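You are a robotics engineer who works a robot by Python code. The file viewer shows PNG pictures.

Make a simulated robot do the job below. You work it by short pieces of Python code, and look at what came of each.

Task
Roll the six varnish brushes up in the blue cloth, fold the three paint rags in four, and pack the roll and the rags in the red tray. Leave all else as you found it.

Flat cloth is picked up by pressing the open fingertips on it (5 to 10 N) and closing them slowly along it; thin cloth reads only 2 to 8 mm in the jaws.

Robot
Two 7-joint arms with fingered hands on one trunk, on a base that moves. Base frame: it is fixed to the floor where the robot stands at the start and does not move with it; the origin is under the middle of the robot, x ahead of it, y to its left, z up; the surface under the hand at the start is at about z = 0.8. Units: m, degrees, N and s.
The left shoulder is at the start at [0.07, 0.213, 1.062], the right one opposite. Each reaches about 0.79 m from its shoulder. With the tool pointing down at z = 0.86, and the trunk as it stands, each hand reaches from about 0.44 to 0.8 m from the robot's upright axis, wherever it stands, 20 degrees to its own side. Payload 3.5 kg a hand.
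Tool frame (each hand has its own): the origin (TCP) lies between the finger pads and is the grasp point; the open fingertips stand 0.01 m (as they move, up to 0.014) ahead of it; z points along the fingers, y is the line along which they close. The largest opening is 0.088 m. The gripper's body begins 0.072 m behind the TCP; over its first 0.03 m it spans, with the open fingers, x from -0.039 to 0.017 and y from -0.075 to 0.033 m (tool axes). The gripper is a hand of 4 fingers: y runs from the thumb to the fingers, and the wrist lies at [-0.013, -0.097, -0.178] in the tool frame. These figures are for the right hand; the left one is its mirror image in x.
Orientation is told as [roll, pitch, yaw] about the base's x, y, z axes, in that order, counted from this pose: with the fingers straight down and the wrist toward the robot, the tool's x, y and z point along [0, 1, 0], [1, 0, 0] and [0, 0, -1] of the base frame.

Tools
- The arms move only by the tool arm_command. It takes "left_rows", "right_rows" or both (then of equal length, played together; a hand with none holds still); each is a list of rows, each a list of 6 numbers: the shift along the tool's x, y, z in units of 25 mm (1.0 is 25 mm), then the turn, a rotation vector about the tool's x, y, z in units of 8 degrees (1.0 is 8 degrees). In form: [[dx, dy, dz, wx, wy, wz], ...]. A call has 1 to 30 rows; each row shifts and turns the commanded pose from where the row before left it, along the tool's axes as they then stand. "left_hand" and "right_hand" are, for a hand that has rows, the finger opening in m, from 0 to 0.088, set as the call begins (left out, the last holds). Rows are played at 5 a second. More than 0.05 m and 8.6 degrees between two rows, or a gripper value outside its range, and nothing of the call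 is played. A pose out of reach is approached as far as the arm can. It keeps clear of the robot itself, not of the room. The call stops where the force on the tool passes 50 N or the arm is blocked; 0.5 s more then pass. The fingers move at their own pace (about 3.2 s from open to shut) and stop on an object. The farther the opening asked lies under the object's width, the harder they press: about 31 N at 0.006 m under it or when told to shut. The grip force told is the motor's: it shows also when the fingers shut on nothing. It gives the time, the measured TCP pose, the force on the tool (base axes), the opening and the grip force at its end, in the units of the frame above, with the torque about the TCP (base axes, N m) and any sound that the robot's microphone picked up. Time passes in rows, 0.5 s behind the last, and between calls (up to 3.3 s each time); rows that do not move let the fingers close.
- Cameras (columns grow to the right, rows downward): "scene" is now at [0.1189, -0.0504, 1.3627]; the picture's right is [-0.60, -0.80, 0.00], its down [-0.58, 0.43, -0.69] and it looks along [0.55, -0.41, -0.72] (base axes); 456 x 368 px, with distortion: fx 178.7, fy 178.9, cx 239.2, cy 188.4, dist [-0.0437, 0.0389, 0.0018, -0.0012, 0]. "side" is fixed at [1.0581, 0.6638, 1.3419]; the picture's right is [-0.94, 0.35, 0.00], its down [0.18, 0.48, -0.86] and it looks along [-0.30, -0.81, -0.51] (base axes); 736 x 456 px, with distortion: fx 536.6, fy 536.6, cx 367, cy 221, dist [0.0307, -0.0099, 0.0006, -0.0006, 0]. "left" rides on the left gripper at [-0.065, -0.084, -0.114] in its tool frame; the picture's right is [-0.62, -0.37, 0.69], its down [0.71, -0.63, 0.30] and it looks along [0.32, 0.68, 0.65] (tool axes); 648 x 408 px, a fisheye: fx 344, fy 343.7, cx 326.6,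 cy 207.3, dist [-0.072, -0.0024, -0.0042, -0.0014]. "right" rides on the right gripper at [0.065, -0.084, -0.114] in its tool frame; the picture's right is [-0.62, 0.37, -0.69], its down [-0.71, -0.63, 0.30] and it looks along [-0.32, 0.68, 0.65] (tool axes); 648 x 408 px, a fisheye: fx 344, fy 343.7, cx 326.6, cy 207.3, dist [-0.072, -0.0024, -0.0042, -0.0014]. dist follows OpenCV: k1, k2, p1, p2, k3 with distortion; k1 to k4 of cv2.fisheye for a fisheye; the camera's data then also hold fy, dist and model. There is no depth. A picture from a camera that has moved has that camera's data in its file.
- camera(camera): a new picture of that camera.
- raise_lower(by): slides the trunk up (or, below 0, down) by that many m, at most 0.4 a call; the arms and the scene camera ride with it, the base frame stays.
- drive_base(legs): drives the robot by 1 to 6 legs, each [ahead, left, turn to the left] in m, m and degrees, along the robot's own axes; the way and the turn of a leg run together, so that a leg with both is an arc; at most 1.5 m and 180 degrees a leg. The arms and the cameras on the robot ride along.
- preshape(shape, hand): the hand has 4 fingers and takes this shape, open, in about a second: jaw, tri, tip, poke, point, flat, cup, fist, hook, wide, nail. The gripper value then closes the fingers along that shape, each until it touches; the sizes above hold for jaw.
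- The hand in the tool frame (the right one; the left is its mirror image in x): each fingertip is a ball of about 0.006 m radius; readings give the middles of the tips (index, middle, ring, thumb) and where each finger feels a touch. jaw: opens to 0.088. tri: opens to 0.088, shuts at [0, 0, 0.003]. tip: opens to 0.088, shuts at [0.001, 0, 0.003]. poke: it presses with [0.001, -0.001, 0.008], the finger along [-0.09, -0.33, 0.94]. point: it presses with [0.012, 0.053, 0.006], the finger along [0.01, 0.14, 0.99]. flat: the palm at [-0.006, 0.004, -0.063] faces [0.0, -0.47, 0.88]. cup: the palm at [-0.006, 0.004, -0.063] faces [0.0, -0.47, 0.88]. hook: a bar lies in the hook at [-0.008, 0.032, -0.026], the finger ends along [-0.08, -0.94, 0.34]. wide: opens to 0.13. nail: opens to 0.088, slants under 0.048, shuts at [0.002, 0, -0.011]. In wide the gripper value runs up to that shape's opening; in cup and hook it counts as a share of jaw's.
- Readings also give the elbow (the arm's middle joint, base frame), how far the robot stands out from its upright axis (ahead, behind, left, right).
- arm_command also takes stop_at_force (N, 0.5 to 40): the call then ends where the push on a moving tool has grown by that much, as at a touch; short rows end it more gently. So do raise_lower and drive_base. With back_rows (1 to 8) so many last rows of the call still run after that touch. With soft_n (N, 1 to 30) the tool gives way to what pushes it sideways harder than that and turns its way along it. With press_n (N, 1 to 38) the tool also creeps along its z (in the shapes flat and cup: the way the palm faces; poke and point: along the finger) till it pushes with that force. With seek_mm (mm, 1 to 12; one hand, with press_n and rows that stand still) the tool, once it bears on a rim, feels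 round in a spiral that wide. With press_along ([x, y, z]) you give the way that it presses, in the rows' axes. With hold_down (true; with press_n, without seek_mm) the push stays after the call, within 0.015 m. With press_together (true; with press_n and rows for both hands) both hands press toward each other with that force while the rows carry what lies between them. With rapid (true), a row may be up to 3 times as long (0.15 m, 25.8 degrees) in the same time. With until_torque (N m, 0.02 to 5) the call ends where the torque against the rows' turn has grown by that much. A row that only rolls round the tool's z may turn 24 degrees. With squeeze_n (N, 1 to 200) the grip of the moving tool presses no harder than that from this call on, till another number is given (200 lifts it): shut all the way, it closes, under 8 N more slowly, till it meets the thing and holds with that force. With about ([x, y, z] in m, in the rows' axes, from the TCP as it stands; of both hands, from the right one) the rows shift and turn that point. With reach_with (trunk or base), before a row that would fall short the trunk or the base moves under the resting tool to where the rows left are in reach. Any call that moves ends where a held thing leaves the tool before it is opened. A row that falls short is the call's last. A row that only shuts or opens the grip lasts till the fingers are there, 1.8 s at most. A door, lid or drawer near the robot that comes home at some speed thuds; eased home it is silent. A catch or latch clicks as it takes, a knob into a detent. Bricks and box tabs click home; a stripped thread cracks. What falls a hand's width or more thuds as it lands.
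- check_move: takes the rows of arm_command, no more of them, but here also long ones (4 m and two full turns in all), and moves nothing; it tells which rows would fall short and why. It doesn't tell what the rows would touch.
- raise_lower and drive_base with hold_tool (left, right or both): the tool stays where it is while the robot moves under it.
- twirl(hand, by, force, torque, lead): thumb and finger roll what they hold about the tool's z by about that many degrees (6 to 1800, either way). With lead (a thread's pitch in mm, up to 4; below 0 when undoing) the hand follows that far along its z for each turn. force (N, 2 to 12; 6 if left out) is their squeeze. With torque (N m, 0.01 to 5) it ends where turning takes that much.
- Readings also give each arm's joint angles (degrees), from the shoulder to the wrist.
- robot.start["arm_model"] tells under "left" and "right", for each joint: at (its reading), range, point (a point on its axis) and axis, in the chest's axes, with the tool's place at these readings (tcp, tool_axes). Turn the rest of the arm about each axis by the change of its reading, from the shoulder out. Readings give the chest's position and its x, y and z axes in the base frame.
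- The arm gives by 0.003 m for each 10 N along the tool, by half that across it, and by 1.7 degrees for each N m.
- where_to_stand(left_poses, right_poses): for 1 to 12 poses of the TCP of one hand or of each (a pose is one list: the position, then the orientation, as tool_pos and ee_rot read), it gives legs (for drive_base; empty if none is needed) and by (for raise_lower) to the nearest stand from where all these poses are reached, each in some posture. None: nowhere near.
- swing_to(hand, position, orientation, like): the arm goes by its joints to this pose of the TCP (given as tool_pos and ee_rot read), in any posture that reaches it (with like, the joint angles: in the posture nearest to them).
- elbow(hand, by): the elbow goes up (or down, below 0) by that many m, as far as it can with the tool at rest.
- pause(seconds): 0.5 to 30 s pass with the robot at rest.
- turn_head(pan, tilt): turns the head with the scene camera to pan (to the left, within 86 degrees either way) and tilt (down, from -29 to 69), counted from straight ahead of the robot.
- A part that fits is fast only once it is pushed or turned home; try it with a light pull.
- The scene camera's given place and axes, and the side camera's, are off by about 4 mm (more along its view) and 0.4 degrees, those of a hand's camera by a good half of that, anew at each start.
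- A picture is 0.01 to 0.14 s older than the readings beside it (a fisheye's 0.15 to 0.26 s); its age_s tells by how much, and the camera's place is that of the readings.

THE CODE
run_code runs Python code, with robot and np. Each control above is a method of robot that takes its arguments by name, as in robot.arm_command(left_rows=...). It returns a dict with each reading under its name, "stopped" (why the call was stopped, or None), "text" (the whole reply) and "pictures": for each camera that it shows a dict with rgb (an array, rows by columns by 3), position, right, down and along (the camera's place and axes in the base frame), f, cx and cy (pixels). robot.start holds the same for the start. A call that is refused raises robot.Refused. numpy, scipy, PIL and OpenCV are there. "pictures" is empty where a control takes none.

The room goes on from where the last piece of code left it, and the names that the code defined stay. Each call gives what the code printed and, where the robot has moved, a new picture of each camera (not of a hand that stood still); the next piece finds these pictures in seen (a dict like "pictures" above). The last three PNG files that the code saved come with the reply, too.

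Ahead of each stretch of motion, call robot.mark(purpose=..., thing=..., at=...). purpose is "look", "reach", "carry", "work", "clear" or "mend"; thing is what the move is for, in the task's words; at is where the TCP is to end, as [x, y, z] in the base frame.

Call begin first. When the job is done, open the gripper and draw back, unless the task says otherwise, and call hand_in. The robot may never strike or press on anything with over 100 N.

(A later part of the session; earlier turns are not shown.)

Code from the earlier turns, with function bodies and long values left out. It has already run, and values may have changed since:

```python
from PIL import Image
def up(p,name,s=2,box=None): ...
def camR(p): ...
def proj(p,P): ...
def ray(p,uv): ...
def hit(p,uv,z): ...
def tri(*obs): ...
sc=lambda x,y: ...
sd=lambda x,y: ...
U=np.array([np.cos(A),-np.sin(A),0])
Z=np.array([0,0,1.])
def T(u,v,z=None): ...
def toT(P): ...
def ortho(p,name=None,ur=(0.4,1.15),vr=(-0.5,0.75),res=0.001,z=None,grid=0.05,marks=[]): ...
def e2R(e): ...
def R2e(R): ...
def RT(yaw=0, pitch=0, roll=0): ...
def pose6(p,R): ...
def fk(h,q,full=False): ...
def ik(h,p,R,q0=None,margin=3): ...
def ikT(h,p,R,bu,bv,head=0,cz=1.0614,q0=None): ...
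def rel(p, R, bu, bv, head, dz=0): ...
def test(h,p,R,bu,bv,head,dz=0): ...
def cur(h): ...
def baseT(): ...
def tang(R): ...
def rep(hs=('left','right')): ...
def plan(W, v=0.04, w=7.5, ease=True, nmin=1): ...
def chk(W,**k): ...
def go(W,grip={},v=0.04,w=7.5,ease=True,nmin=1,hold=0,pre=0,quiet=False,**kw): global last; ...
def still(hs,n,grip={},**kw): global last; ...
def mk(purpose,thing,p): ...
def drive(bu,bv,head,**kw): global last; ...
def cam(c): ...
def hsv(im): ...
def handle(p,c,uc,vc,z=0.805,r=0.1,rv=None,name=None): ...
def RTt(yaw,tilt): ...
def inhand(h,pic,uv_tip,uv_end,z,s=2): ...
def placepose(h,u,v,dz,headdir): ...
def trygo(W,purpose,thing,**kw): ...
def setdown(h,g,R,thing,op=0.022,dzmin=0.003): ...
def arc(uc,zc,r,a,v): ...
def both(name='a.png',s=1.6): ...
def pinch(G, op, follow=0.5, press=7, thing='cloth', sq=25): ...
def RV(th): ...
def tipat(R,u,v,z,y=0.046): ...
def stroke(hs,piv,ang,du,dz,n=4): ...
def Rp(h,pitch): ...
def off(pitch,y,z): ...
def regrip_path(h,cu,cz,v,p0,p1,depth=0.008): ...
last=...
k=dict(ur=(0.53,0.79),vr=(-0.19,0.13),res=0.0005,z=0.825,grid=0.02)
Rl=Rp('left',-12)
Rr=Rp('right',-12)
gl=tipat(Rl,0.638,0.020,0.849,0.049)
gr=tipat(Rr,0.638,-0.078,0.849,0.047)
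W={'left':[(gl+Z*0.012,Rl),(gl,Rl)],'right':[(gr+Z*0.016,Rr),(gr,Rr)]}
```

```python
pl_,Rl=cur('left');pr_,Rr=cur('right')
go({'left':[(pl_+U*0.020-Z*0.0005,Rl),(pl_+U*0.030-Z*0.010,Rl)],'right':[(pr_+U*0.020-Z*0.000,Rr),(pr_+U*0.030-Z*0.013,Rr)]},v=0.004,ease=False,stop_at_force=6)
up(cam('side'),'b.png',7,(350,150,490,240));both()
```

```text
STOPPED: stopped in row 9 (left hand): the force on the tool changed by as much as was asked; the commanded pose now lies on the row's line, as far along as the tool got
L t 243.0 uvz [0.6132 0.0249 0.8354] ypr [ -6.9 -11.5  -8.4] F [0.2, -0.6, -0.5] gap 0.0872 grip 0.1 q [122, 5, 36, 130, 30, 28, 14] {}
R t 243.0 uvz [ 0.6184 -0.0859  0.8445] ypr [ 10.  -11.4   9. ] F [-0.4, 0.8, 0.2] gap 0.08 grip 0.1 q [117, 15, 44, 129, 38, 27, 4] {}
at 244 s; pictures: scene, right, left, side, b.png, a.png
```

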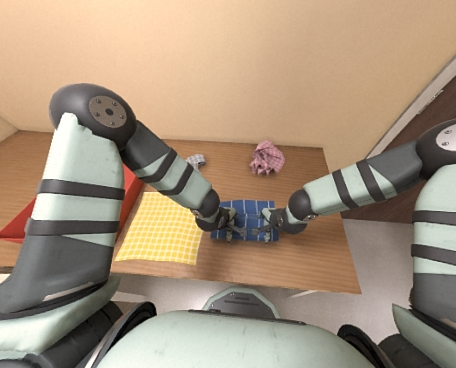

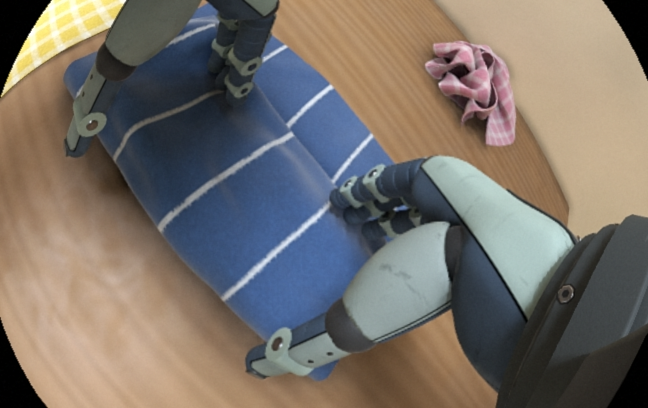

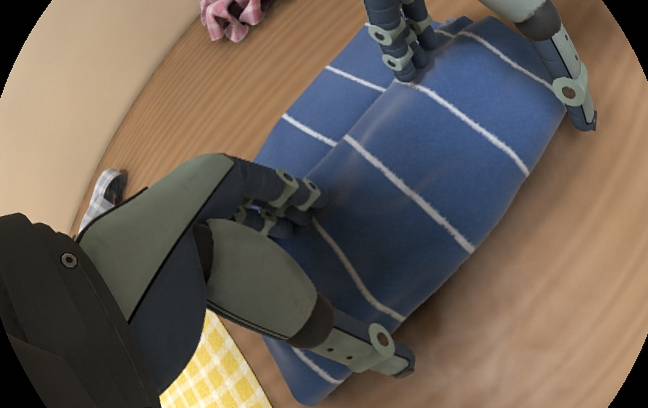

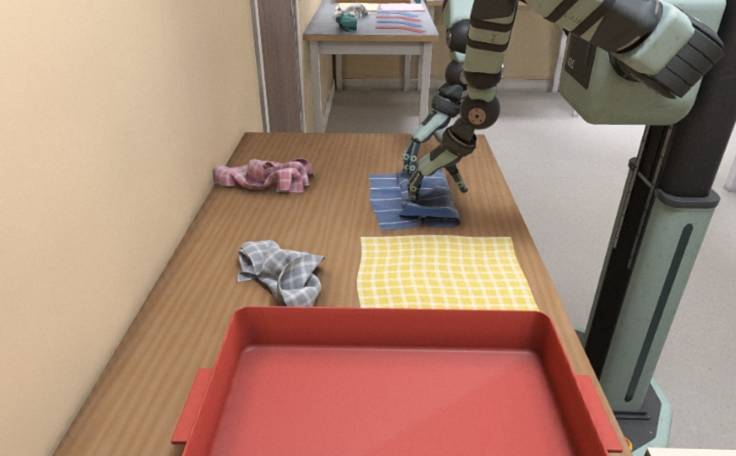

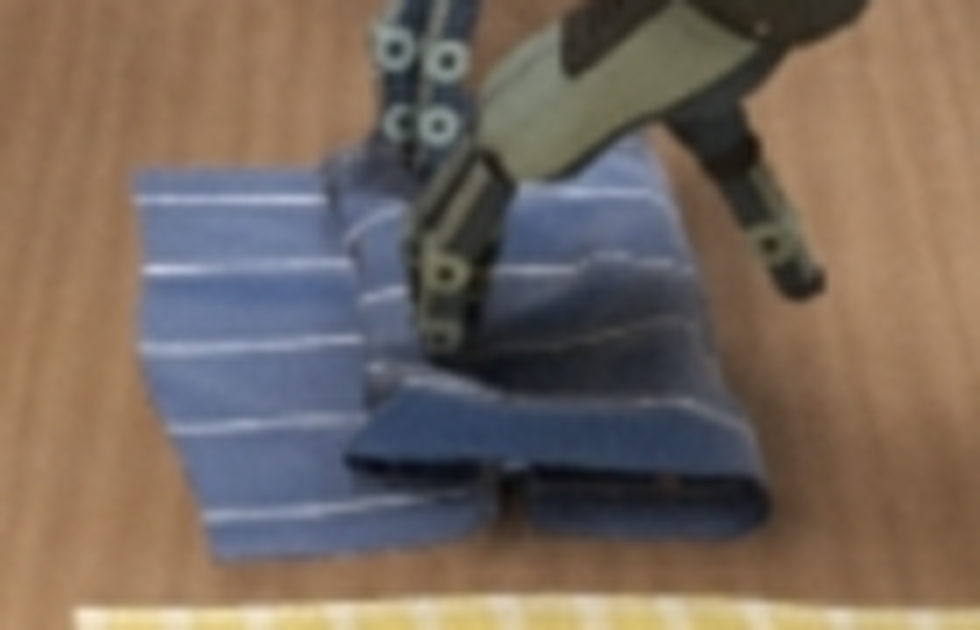

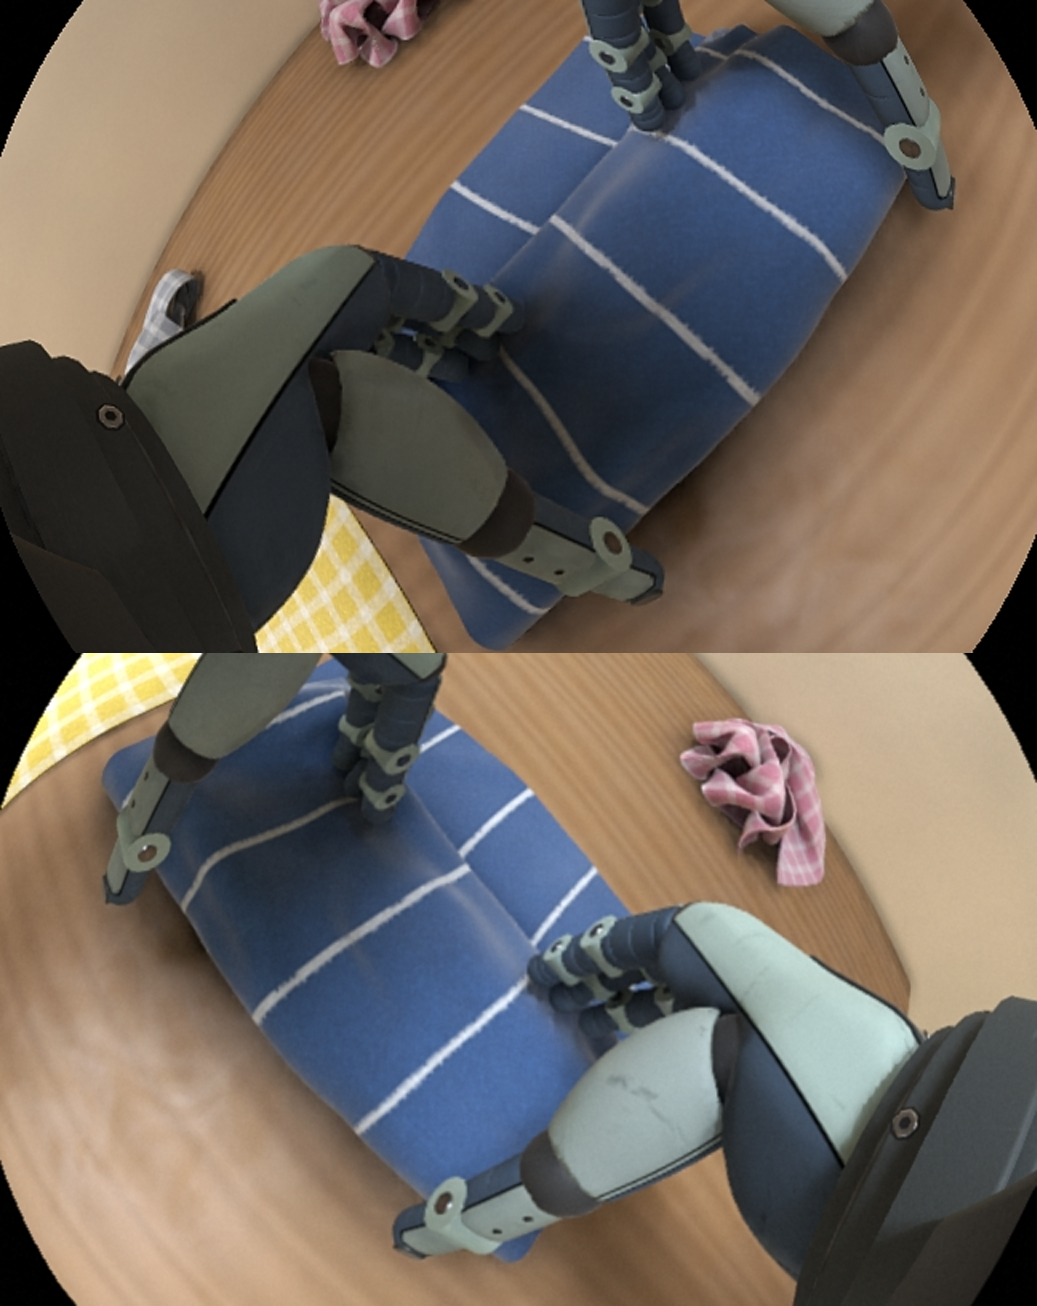

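```python
def RL(h,tilt,yaw=90): return RV(tilt)@RT(-yaw if h=='left' else yaw)
pl_,Rl=cur('left');pr_,Rr=cur('right')
mk('reach','blue cloth: free end',T(0.725,0.077,0.85))
go({'left':[(pl_+Z*0.03+U*0.005,Rl)],'right':[(pr_+Z*0.025+U*0.005,Rr)]},v=0.015,quiet=True)
last=robot.preshape(shape='tip',hand='left');last=robot.preshape(shape='tip',hand='right')
print(last['left_fingertips'],last['right_fingertips'])
W={'left':[(T(0.68,0.075,0.87),RV(12)@RT(-45)),(T(0.722,0.077,0.845),RL('left',15,85))],'right':[(T(0.69,-0.11,0.87),RV(12)@RT(48)),(T(0.738,-0.105,0.845),RL('right',15))]}
if trygo(W,'reach','blue cloth: free end',grip={'left':0.034,'right':0.034},v=0.02):
    print(last['left_fingertips'],last['right_fingertips'])
    k=dict(ur=(0.55,0.79),vr=(-0.19,0.15),res=0.0005,z=0.80,grid=0.02)
    Image.fromarray(np.vstack([np.hstack([ortho(cam('left'),**k),ortho(cam('right'),**k)]),np.hstack([ortho(cam('side'),**k),ortho(cam('scene'),**k)])])).save('b.png');both()
```

```text
[[-0.0004, 0.049, 0.0028], [0.0076, -0.0034, -0.0396], [0.0206, -0.0058, -0.0462], [0.0005, -0.0496, 0.0014]] [[0.0015, 0.0505, 0.0019], [-0.0083, -0.0029, -0.0346], [-0.0199, -0.0065, -0.0426], [-0.0001, -0.0506, 0.001]]
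L t 250.0 uvz [0.7229 0.0771 0.8441] ypr [-85.5  -1.1 -15.1] F [-0.3, -0.4, -0.6] gap 0.0346 grip 0.0 q [110, 20, 24, 82, -8, -44, -81] {}
R t 250.0 uvz [ 0.7381 -0.1047  0.8444] ypr [90.4 -0.  15.3] F [-0.3, 0.5, 0.2] gap 0.0328 grip 0.0 q [104, 17, 36, 72, 4, -51, -89] {}
[[0.0, 0.0235, 0.0031], [0.0087, -0.0022, -0.039], [0.0201, -0.0068, -0.0451], [0.0001, -0.0237, 0.0024]] [[0.0001, 0.0218, 0.0043], [-0.0072, -0.0042, -0.0399], [-0.0206, -0.0067, -0.0461], [0.0002, -0.0236, 0.0034]]
at 250 s; pictures: scene, right, left, side, b.png, a.png
```

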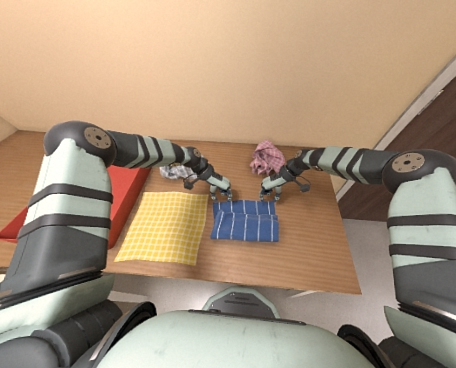

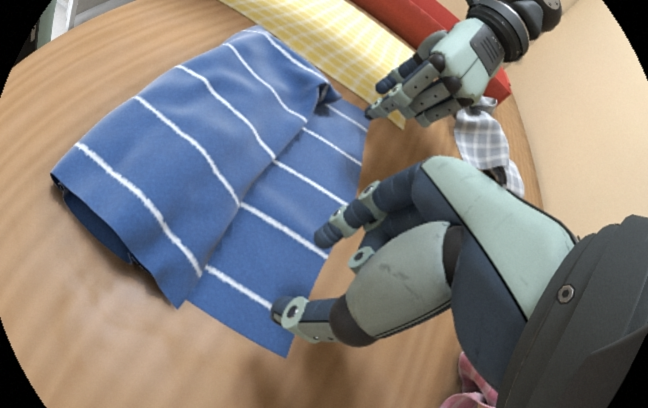

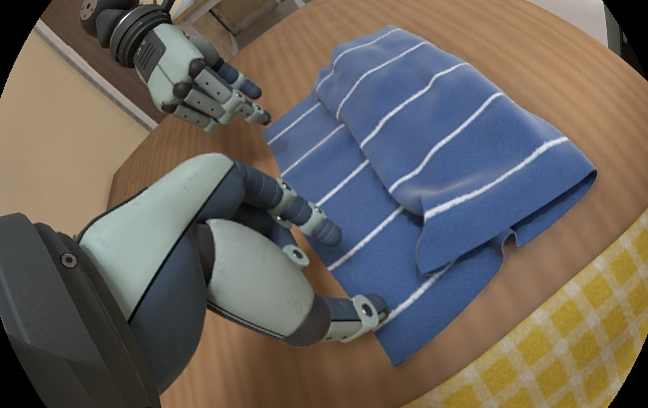

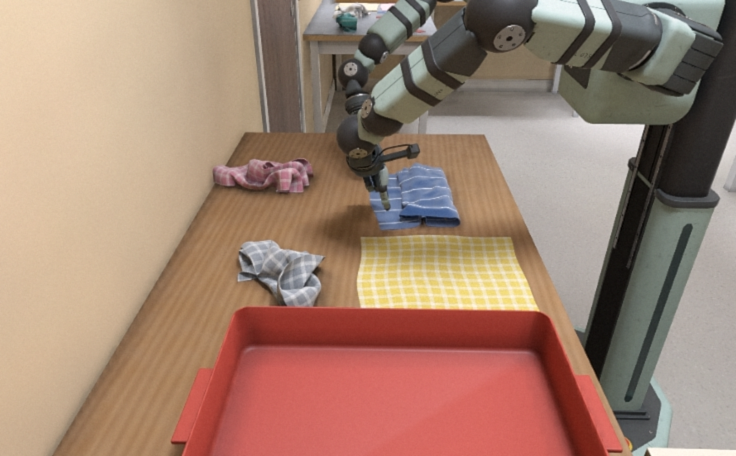

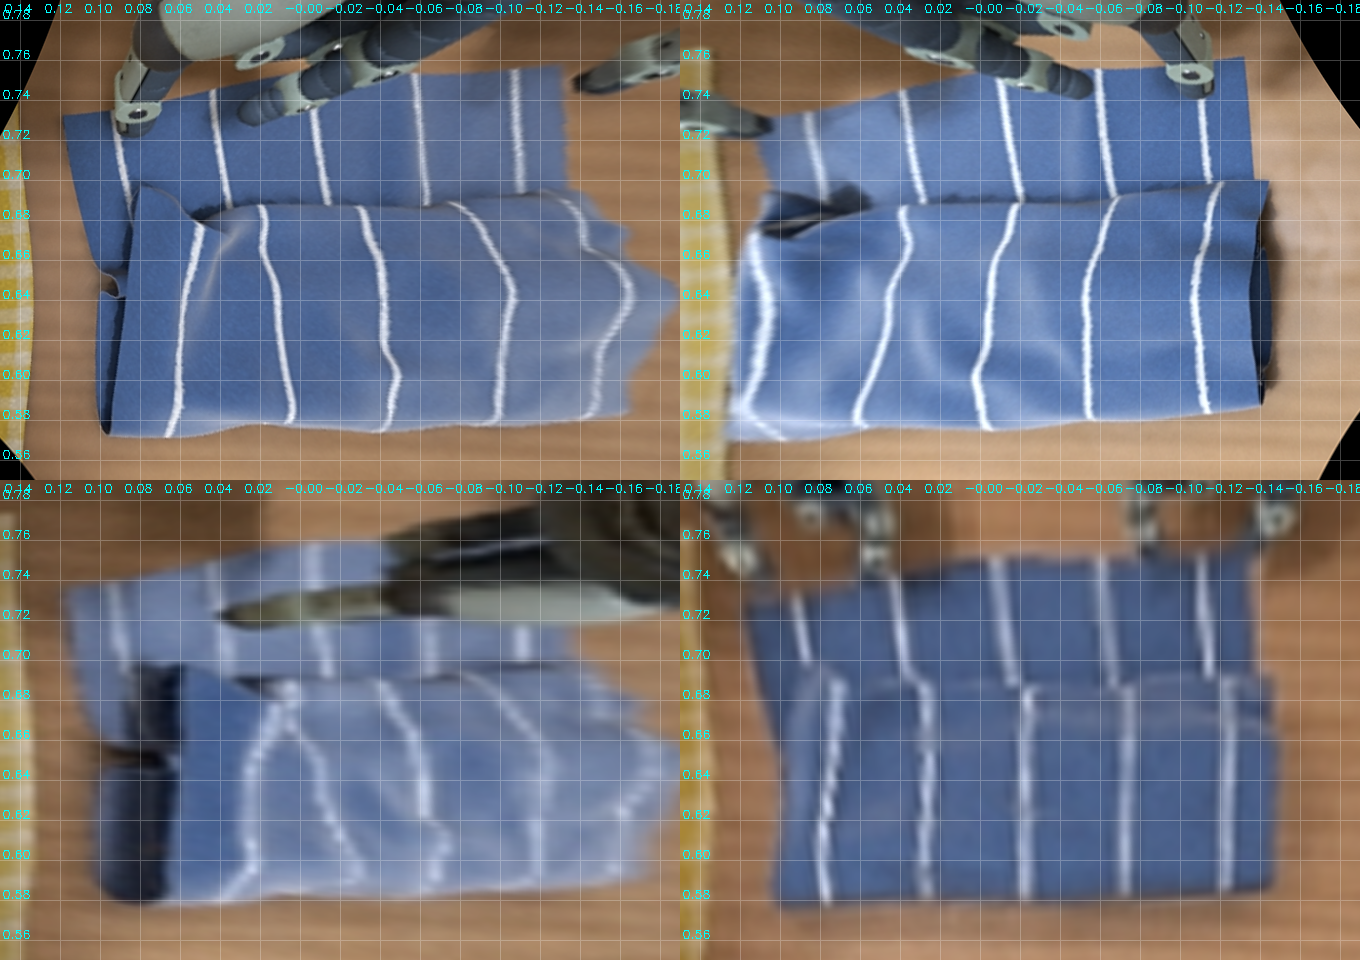

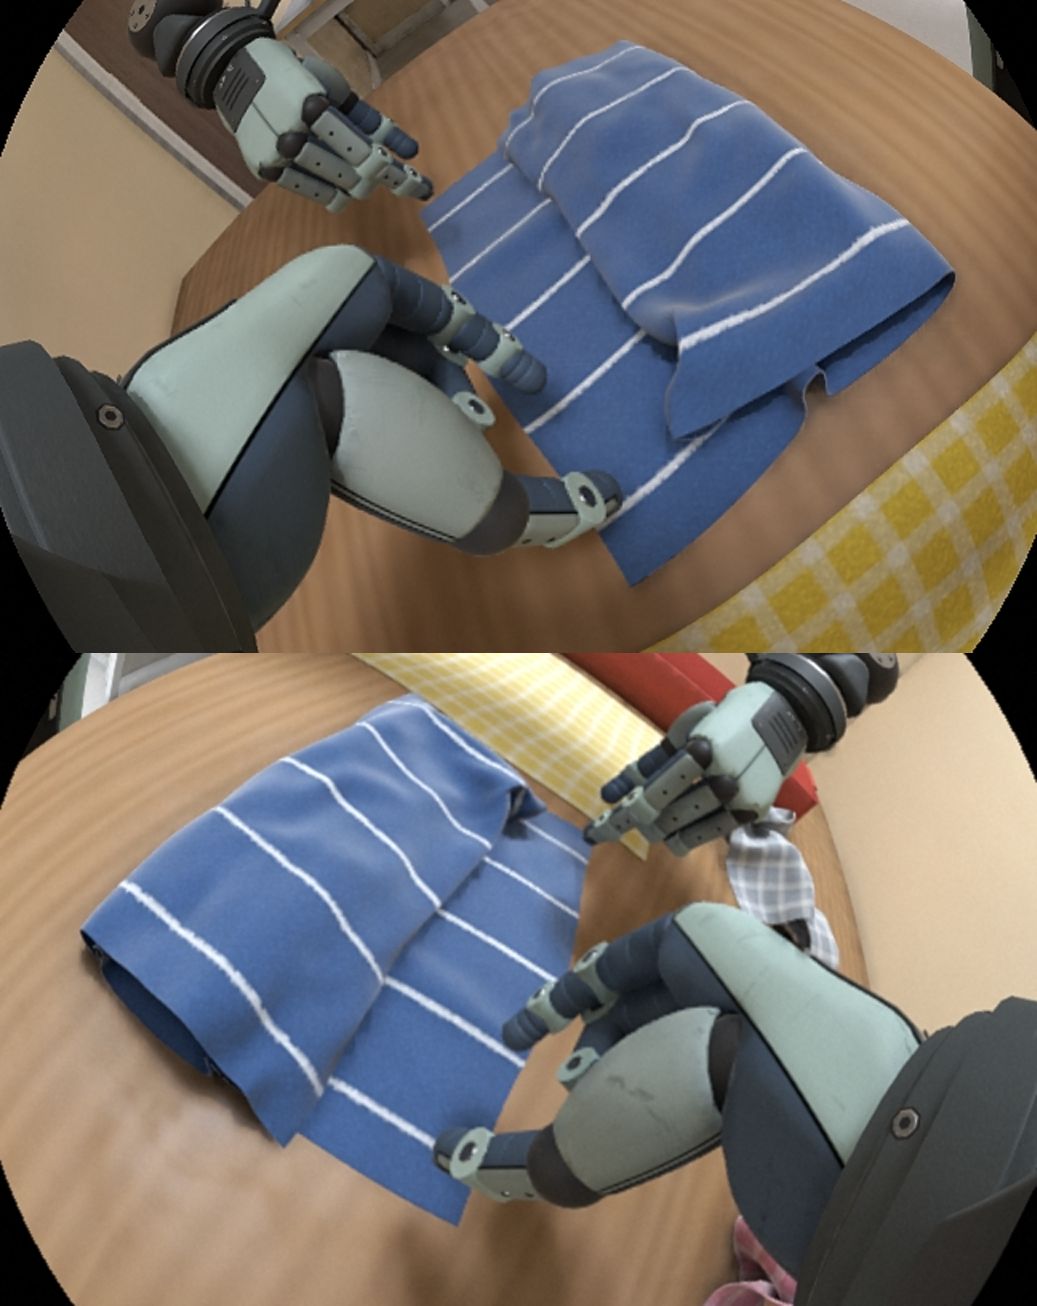

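```python
Rl=RT(-79,0,-15);Rr=RT(93,0,15)
gl=T(0.7295,0.0805,0.8125);gr=T(0.7495,-0.098,0.8125)
mk('work','blue cloth: pinch the free end',gl)
go({'left':[(gl+Z*0.012,Rl)],'right':[(gr+Z*0.012,Rr)]},v=0.01,quiet=True)
pinch({'left':(gl,Rl),'right':(gr,Rr)},0.034,follow=0.42,press=7)
both()
```

```text
L t 253.9 uvz [0.7283 0.0797 0.8083] ypr [-79.    0.2 -14.7] F [1.2, 0.4, 8.0] gap 0.0348 grip 0.1 q [104, 22, 25, 80, -10, -38, -80] {'left_touch': [None, None, None, [0.0044, -0.0258, 0.009]]}
R t 253.9 uvz [ 0.7488 -0.0978  0.8085] ypr [93.1 -0.2 14.8] F [0.2, -0.6, 7.5] gap 0.0334 grip 0.0 q [96, 12, 35, 62, 1, -54, -91] {'right_touch': [None, None, None, [-0.0049, -0.0246, 0.0097]]}
L t 256.4 uvz [0.7312 0.0635 0.8088] ypr [-79.    0.2 -14.8] F [-0.1, 1.7, 6.9] gap 0.0 grip 24.9 q [103, 20, 26, 79, -10, -38, -78] {'left_touch': [None, None, None, [0.0033, -0.0125, 0.01]]}
R t 256.4 uvz [ 0.7469 -0.0815  0.808 ] ypr [93.1 -0.  14.9] F [-0.8, 0.1, 6.2] gap 0.0004 grip 25.1 q [96, 11, 36, 61, 1, -54, -90] {'right_touch': [None, None, None, [-0.0038, -0.0118, 0.0088]]}
left [[-0.0017, 0.0004, 0.0035], [0.0083, -0.0025, -0.0426], [0.0208, -0.0064, -0.0494], [0.0, -0.0094, 0.0031]]
right [[0.0019, 0.0004, 0.0024], [-0.0081, -0.0046, -0.0423], [-0.0204, -0.0057, -0.0491], [0.001, -0.0095, 0.0015]]
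at 257 s; pictures: scene, right, left, side, a.png
```

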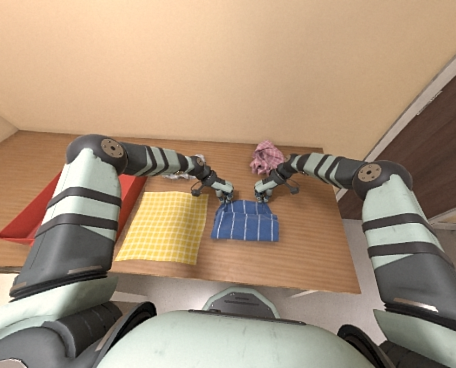

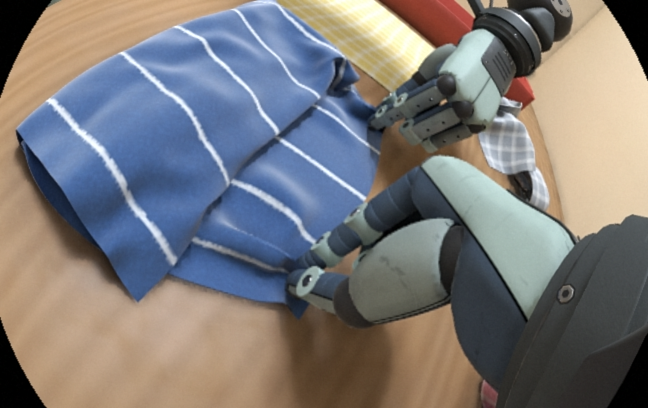

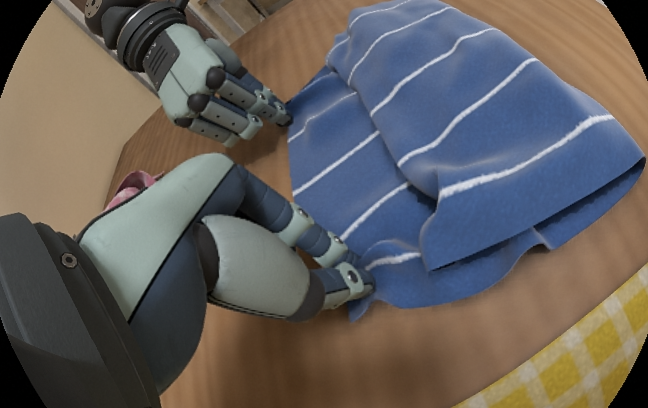

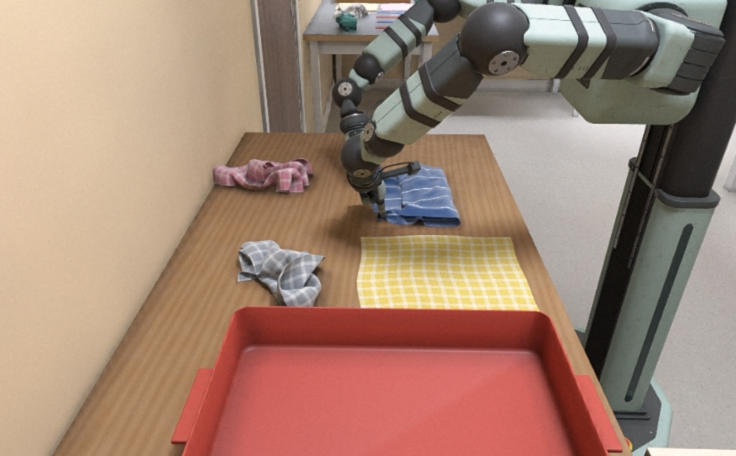

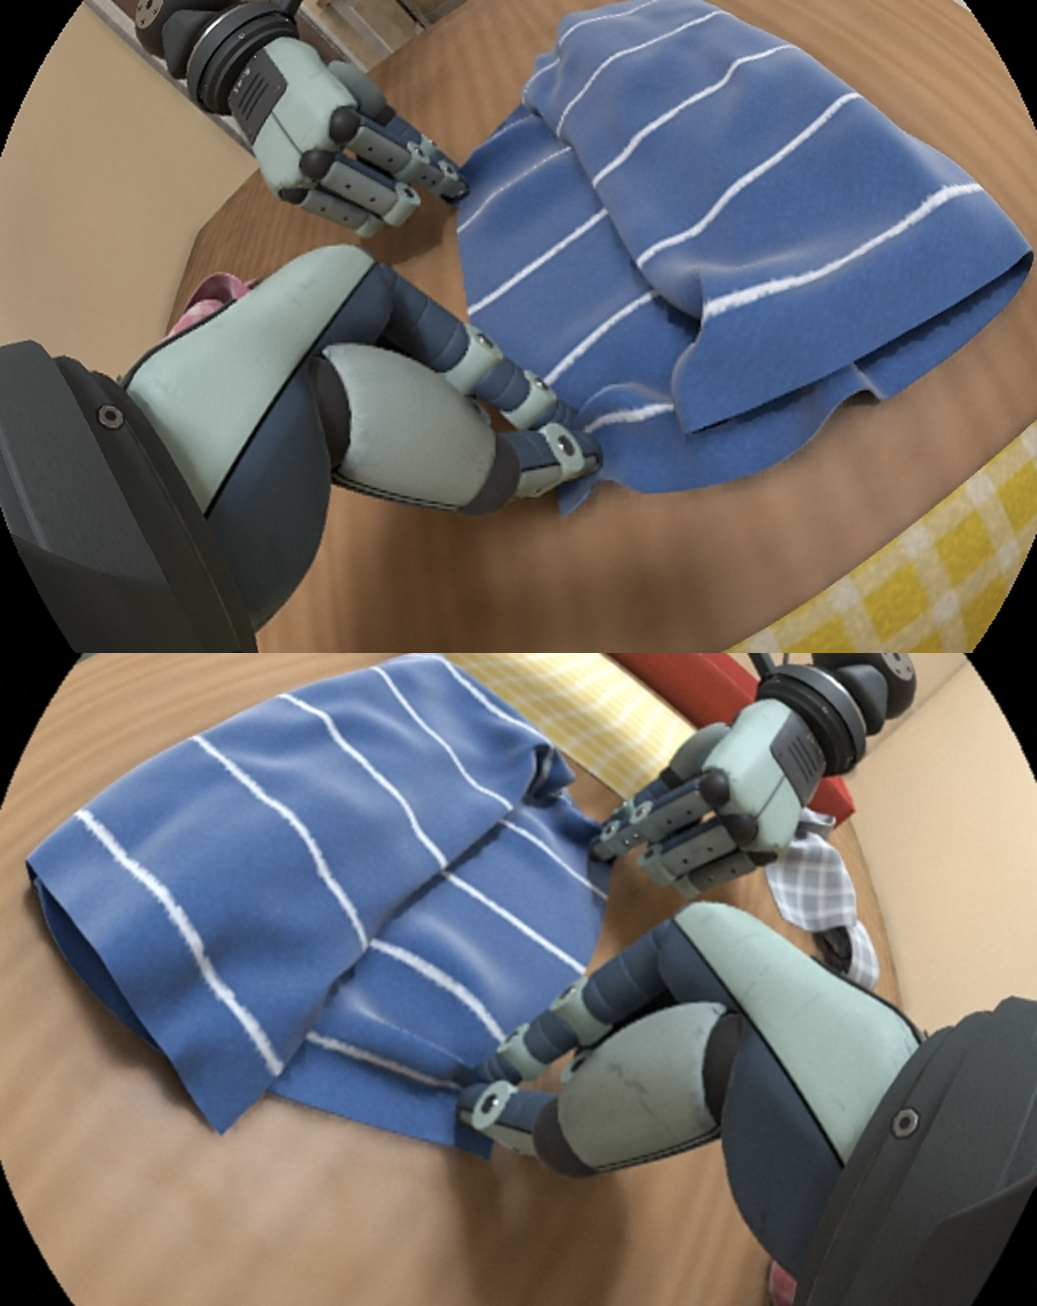

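```python
def arcb(uc,zc,r,a,v): return T(uc+r*np.cos(np.radians(a)),v,zc+r*np.sin(np.radians(a)))
W={'left':[],'right':[]}
for a,rl,rr,tl in [(20,0.090,0.102,10),(48,0.098,0.108,0),(78,0.104,0.112,-12)]:
    W['left'].append((arcb(0.648,0.807,rl,a,0.059),RV(tl)@RT(-85)))
    W['right'].append((arcb(0.648,0.807,rr,a,-0.086),RV(tl)@RT(91)))
if trygo(W,'work','blue cloth: wind the free end over the brushes',v=0.012,w=4):
    up(cam('side'),'b.png',7,(350,120,490,240));both()
```

```text
L t 260.2 uvz [0.6696 0.0587 0.9062] ypr [-84.8   0.9  11.5] F [-0.2, -0.7, -0.6] gap 0.0 grip 11.4 q [134, 24, 18, 122, -9, -4, -94] {}
R t 260.2 uvz [ 0.6711 -0.0858  0.9132] ypr [ 90.8  -0.2 -11.6] F [0.0, 0.3, -0.6] gap 0.0 grip 11.0 q [128, 26, 32, 118, 3, -8, -97] {}
at 260 s; pictures: scene, right, left, side, b.png, a.png
```

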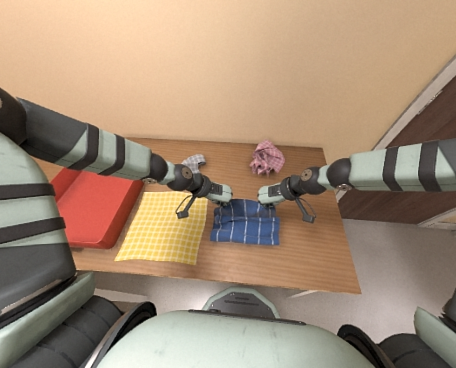

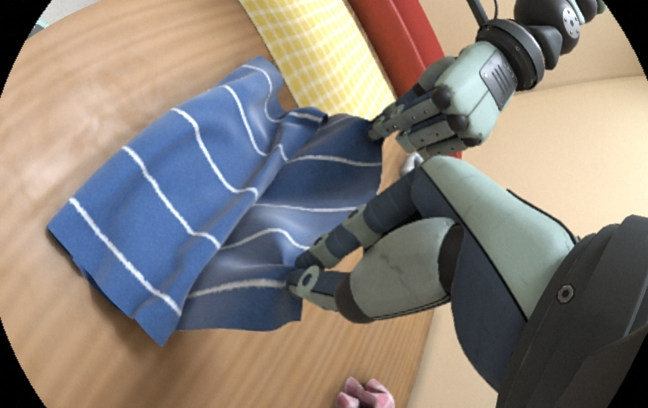

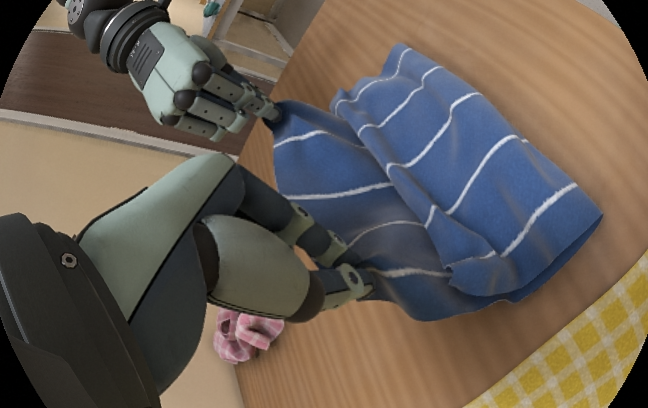

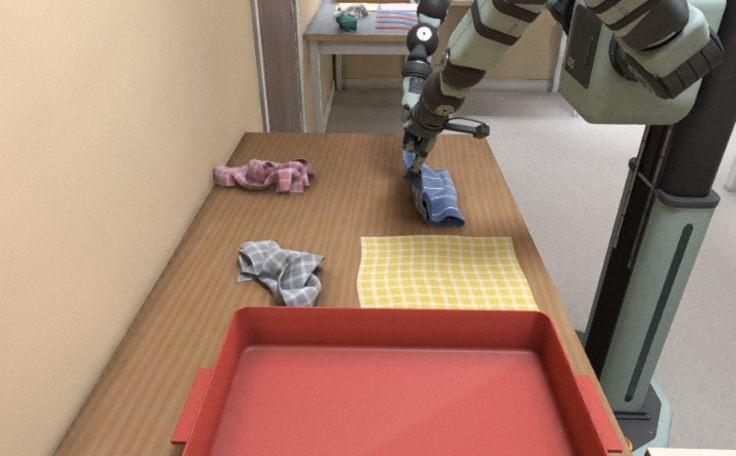

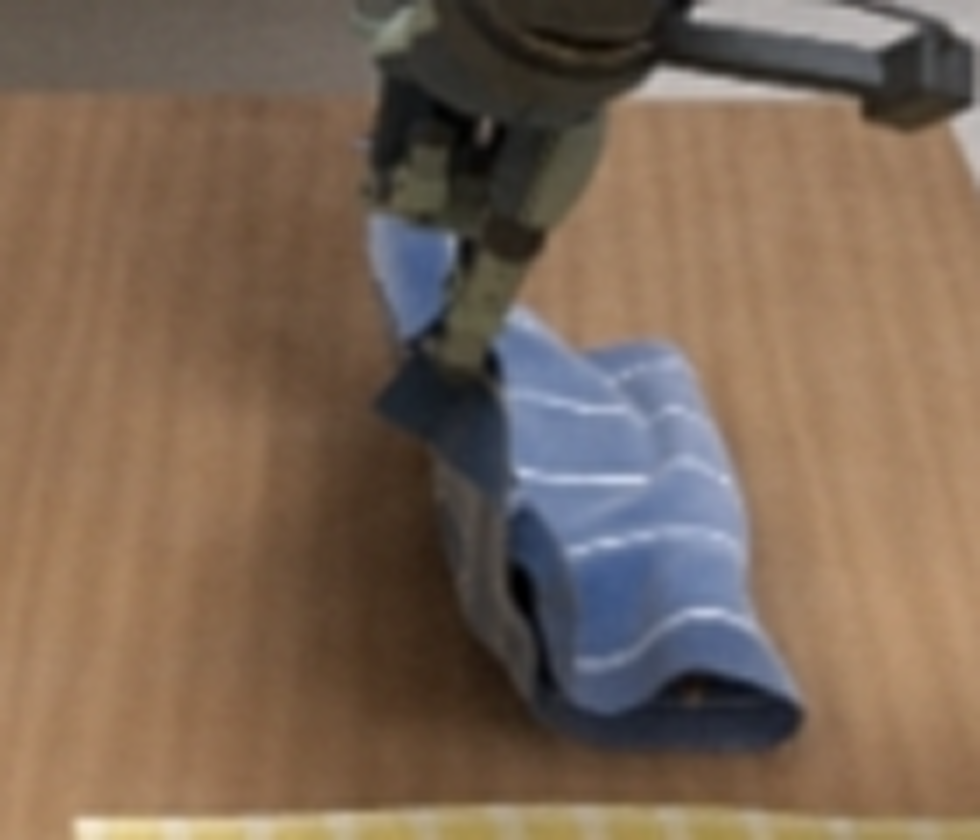

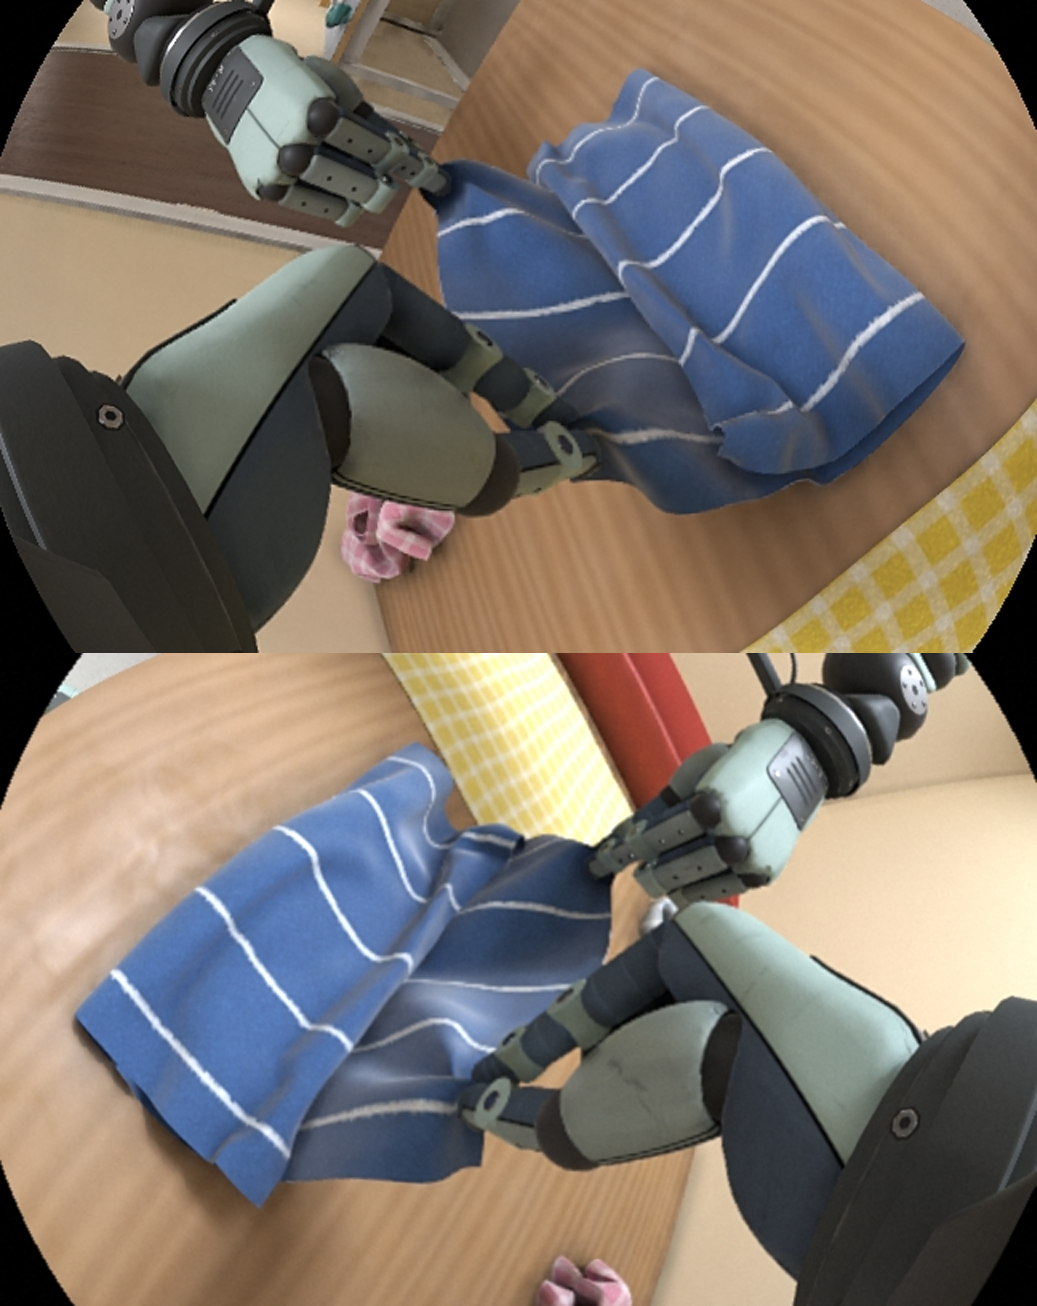

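```python
pl,pr=cam('left'),cam('right')
up(pl,'a.png',4,(260,30,620,330));up(pr,'b.png',4,(30,40,400,360))
```

```text
at 260 s; pictures: a.png, b.png
```

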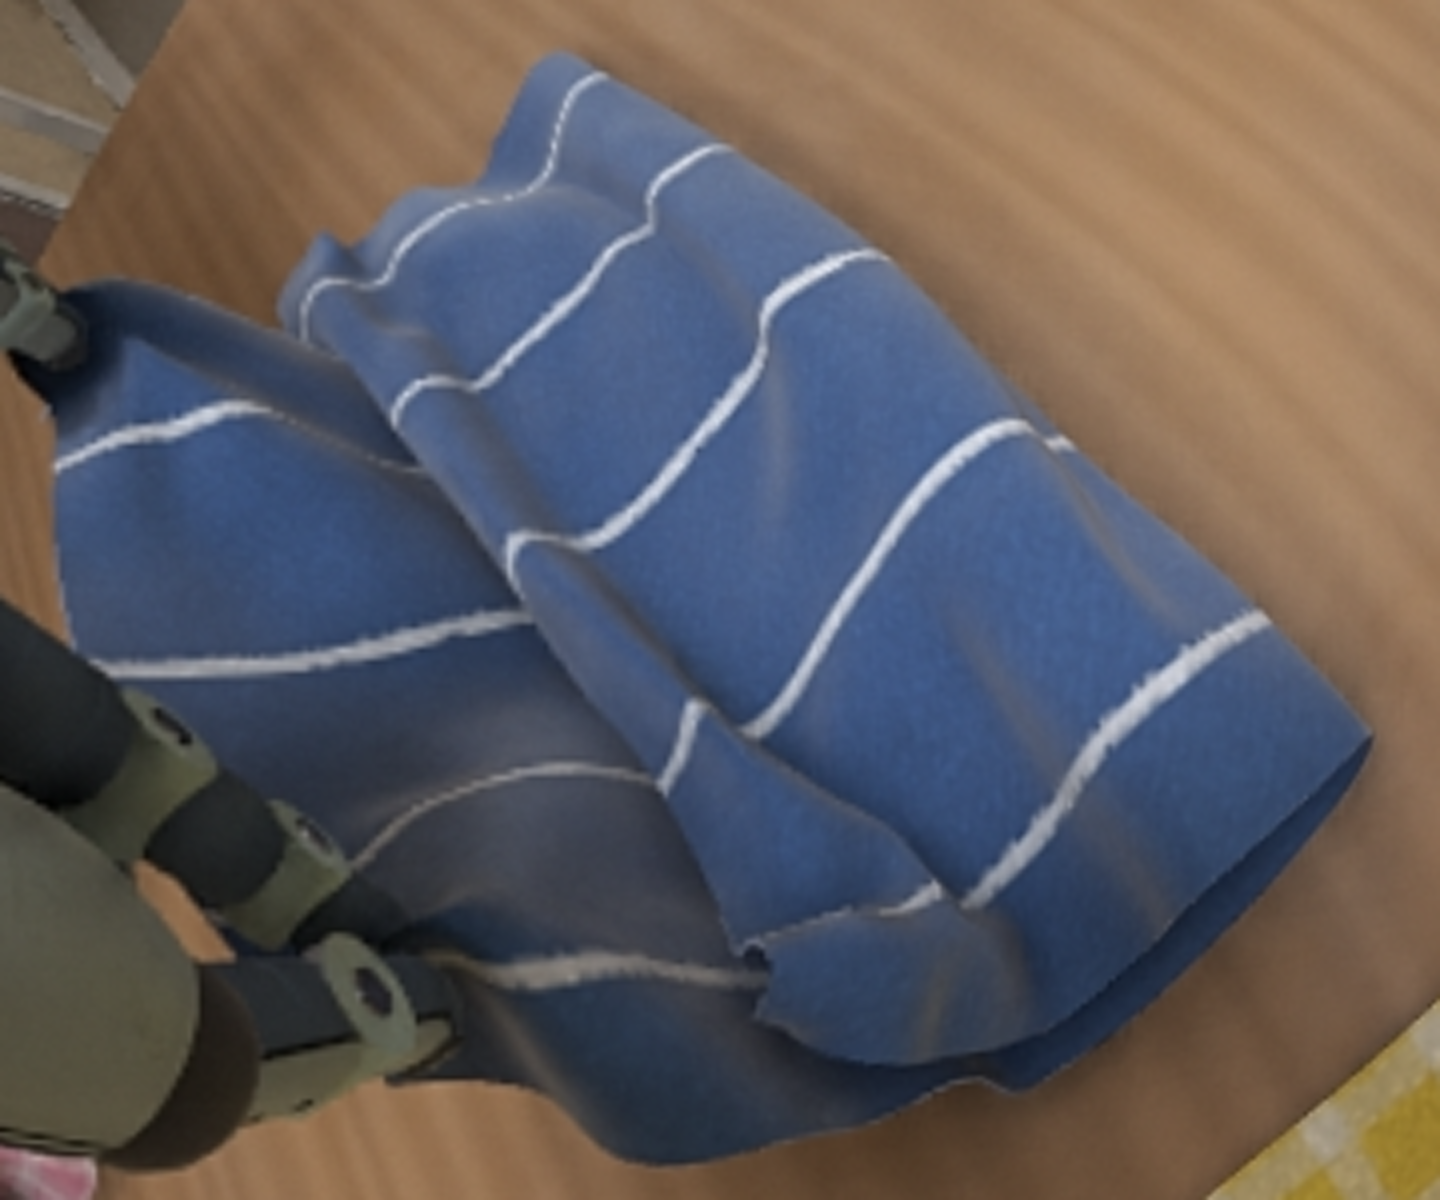

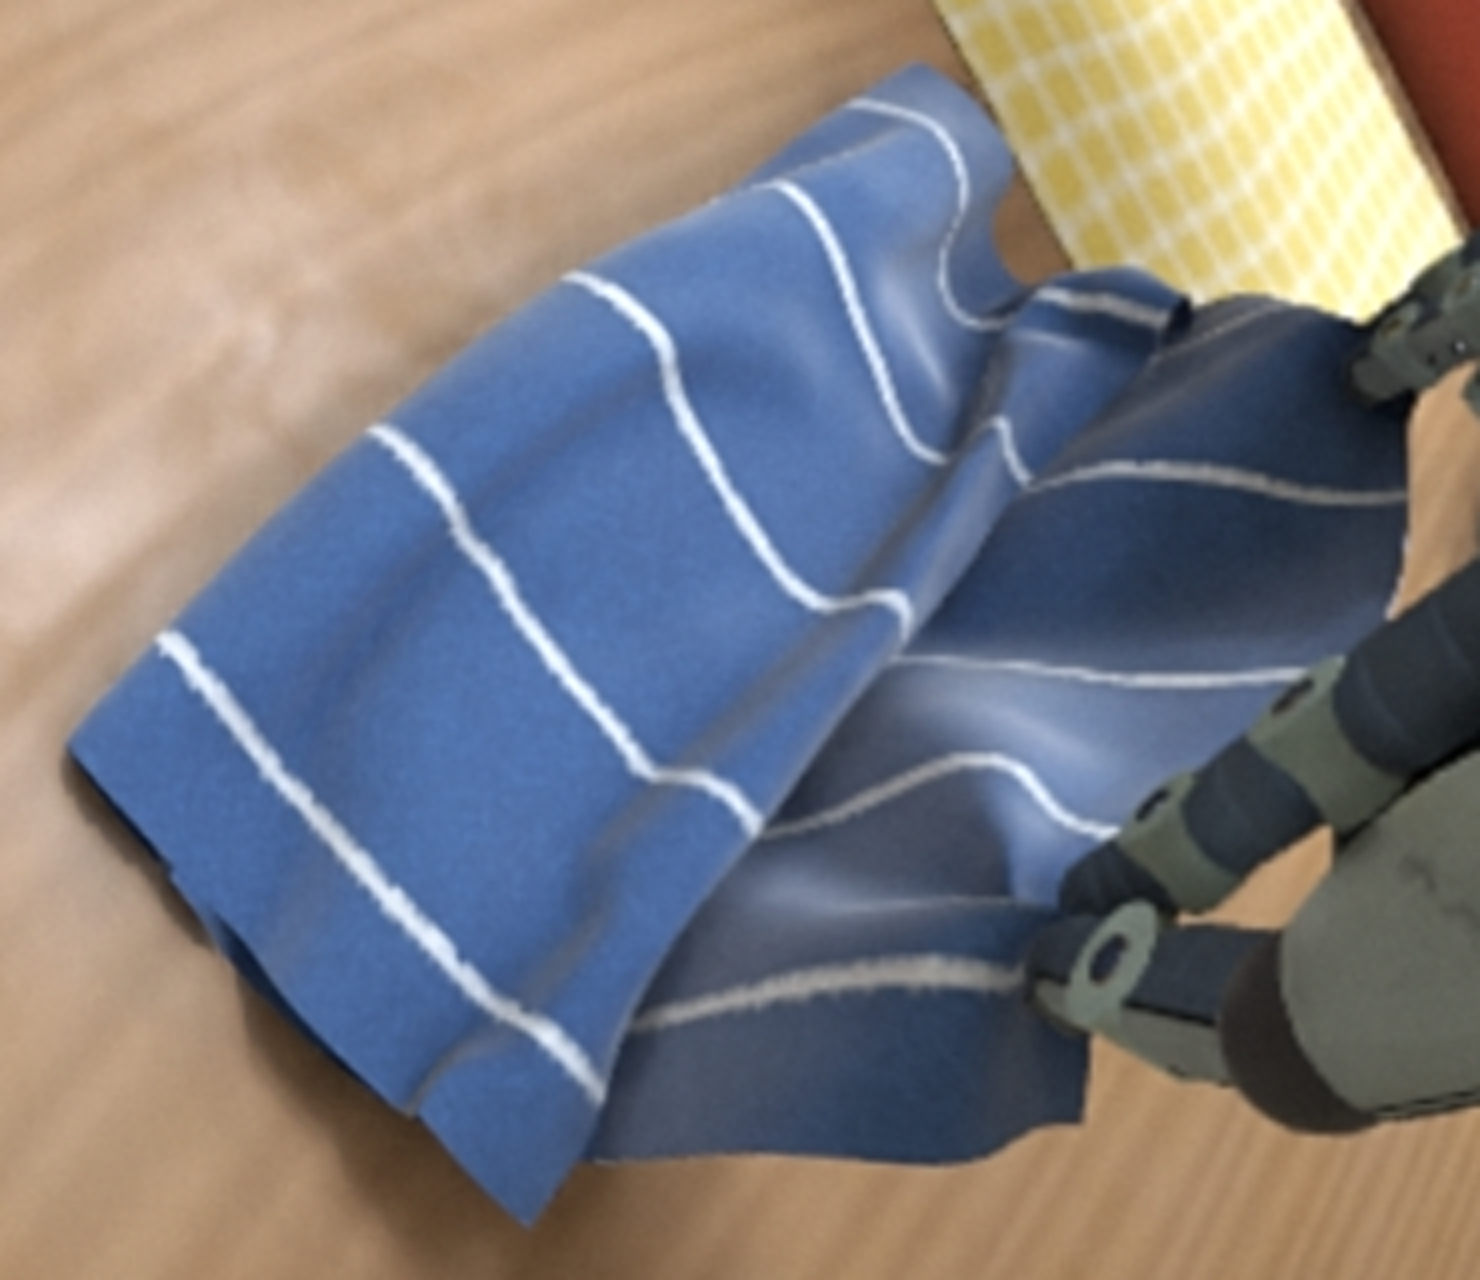

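```python
def curve3(pa,La,pb,Lb):
    Lb=np.array(Lb,float);D=np.vstack([np.linspace(Lb[i],Lb[i+1],12) for i in range(len(Lb)-1)])
    out=[]
    for q in La:
        r=[tri((pa,q),(pb,d)) for d in D];i=np.argmin([x[1][0] for x in r]);out.append(np.r_[toT(r[i][0]),r[i][1][0]])
    return np.array(out)
fa=lambda L:[(260+x/4-.375,30+y/4-.375) for x,y in L];fb=lambda L:[(30+x/4-.375,40+y/4-.375) for x,y in L]
print(curve3(pl,fa([(885,257),(820,270),(770,305),(762,350),(700,440),(640,510),(590,545),(545,538),(515,545),(513,582)]),pr,fb([(570,277),(620,297),(662,340),(678,410),(730,500),(790,585),(825,607),(880,597),(903,605),(905,640)])))
print(curve3(pl,fa([(725,148),(680,165),(652,195),(650,228),(600,268),(540,330),(480,385),(440,380),(405,400),(397,425)]),pr,fb([(372,430),(410,458),(450,505),(470,550),(520,615),(590,705),(650,775),(700,780),(740,810),(757,830)])))
print(curve3(pl,fa([(1020,425),(950,462),(880,550),(820,650),(760,735),(700,705),(665,790)]),pr,fb([(775,185),(815,225),(850,300),(880,380),(915,445),(945,460),(997,420),(1030,485)])))
print(curve3(pl,fa([(100,670),(300,660),(420,632),(530,617)]),pr,fb([(890,660),(1000,660),(1150,682),(1310,675)])))
```

```text
[[ 0.5743 -0.0207  0.8113  0.0018]
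 [ 0.582  -0.0232  0.8206  0.0001]
 [ 0.5927 -0.0228  0.8259  0.    ]
 [ 0.6002 -0.0212  0.8224  0.    ]
 [ 0.6214 -0.0231  0.8189  0.0004]
 [ 0.6388 -0.0237  0.8195  0.0003]
 [ 0.6492 -0.0245  0.8235  0.0001]
 [ 0.6517 -0.0258  0.8327  0.0001]
 [ 0.654  -0.0238  0.8398  0.    ]
 [ 0.6591 -0.0203  0.8381  0.0001]]
[[ 0.5759 -0.071   0.8109  0.0012]
 [ 0.5835 -0.0717  0.8175  0.0001]
 [ 0.5922 -0.0711  0.8194  0.0002]
 [ 0.5981 -0.0696  0.816   0.0001]
 [ 0.6113 -0.0717  0.8189  0.0001]
 [ 0.6293 -0.0724  0.8216  0.0001]
 [ 0.6459 -0.0734  0.8253  0.    ]
 [ 0.6489 -0.0747  0.8337  0.0001]
 [ 0.6551 -0.073   0.8395  0.0001]
 [ 0.6603 -0.0715  0.8387  0.    ]]
[[0.5811 0.0274 0.82   0.0022]
 [0.5908 0.0246 0.8251 0.0002]
 [0.6088 0.0245 0.8245 0.0003]
 [0.629  0.0246 0.8191 0.0003]
 [0.6464 0.0258 0.8175 0.0001]
 [0.6482 0.0194 0.8274 0.0001]
 [0.6588 0.0298 0.8346 0.0002]]
[[ 0.6916 -0.0147  0.9042  0.0014]
 [ 0.6835 -0.0168  0.8709  0.0002]
 [ 0.6736 -0.0189  0.8504  0.0001]
 [ 0.6665 -0.0213  0.8281  0.0009]]
at 260 s; pictures: none, as the robot has not moved
```

```python
rep()
ps={n:cam(n) for n in ['scene','side','left','right']}
up(ps['side'],'s.png',2)
up(ps['scene'],'c.png',3)
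both()
```

```text
L t 260.2 uvz [0.6696 0.0587 0.9062] ypr [-84.8   0.9  11.5] F [-0.2, -0.7, -0.6] gap 0.0 grip 11.4 q [134, 24, 18, 122, -9, -4, -94] {}
R t 260.2 uvz [ 0.6711 -0.0858  0.9132] ypr [ 90.8  -0.2 -11.6] F [0.0, 0.3, -0.6] gap 0.0 grip 11.0 q [128, 26, 32, 118, 3, -8, -97] {}
at 260 s; pictures: s.png, c.png, a.png
```

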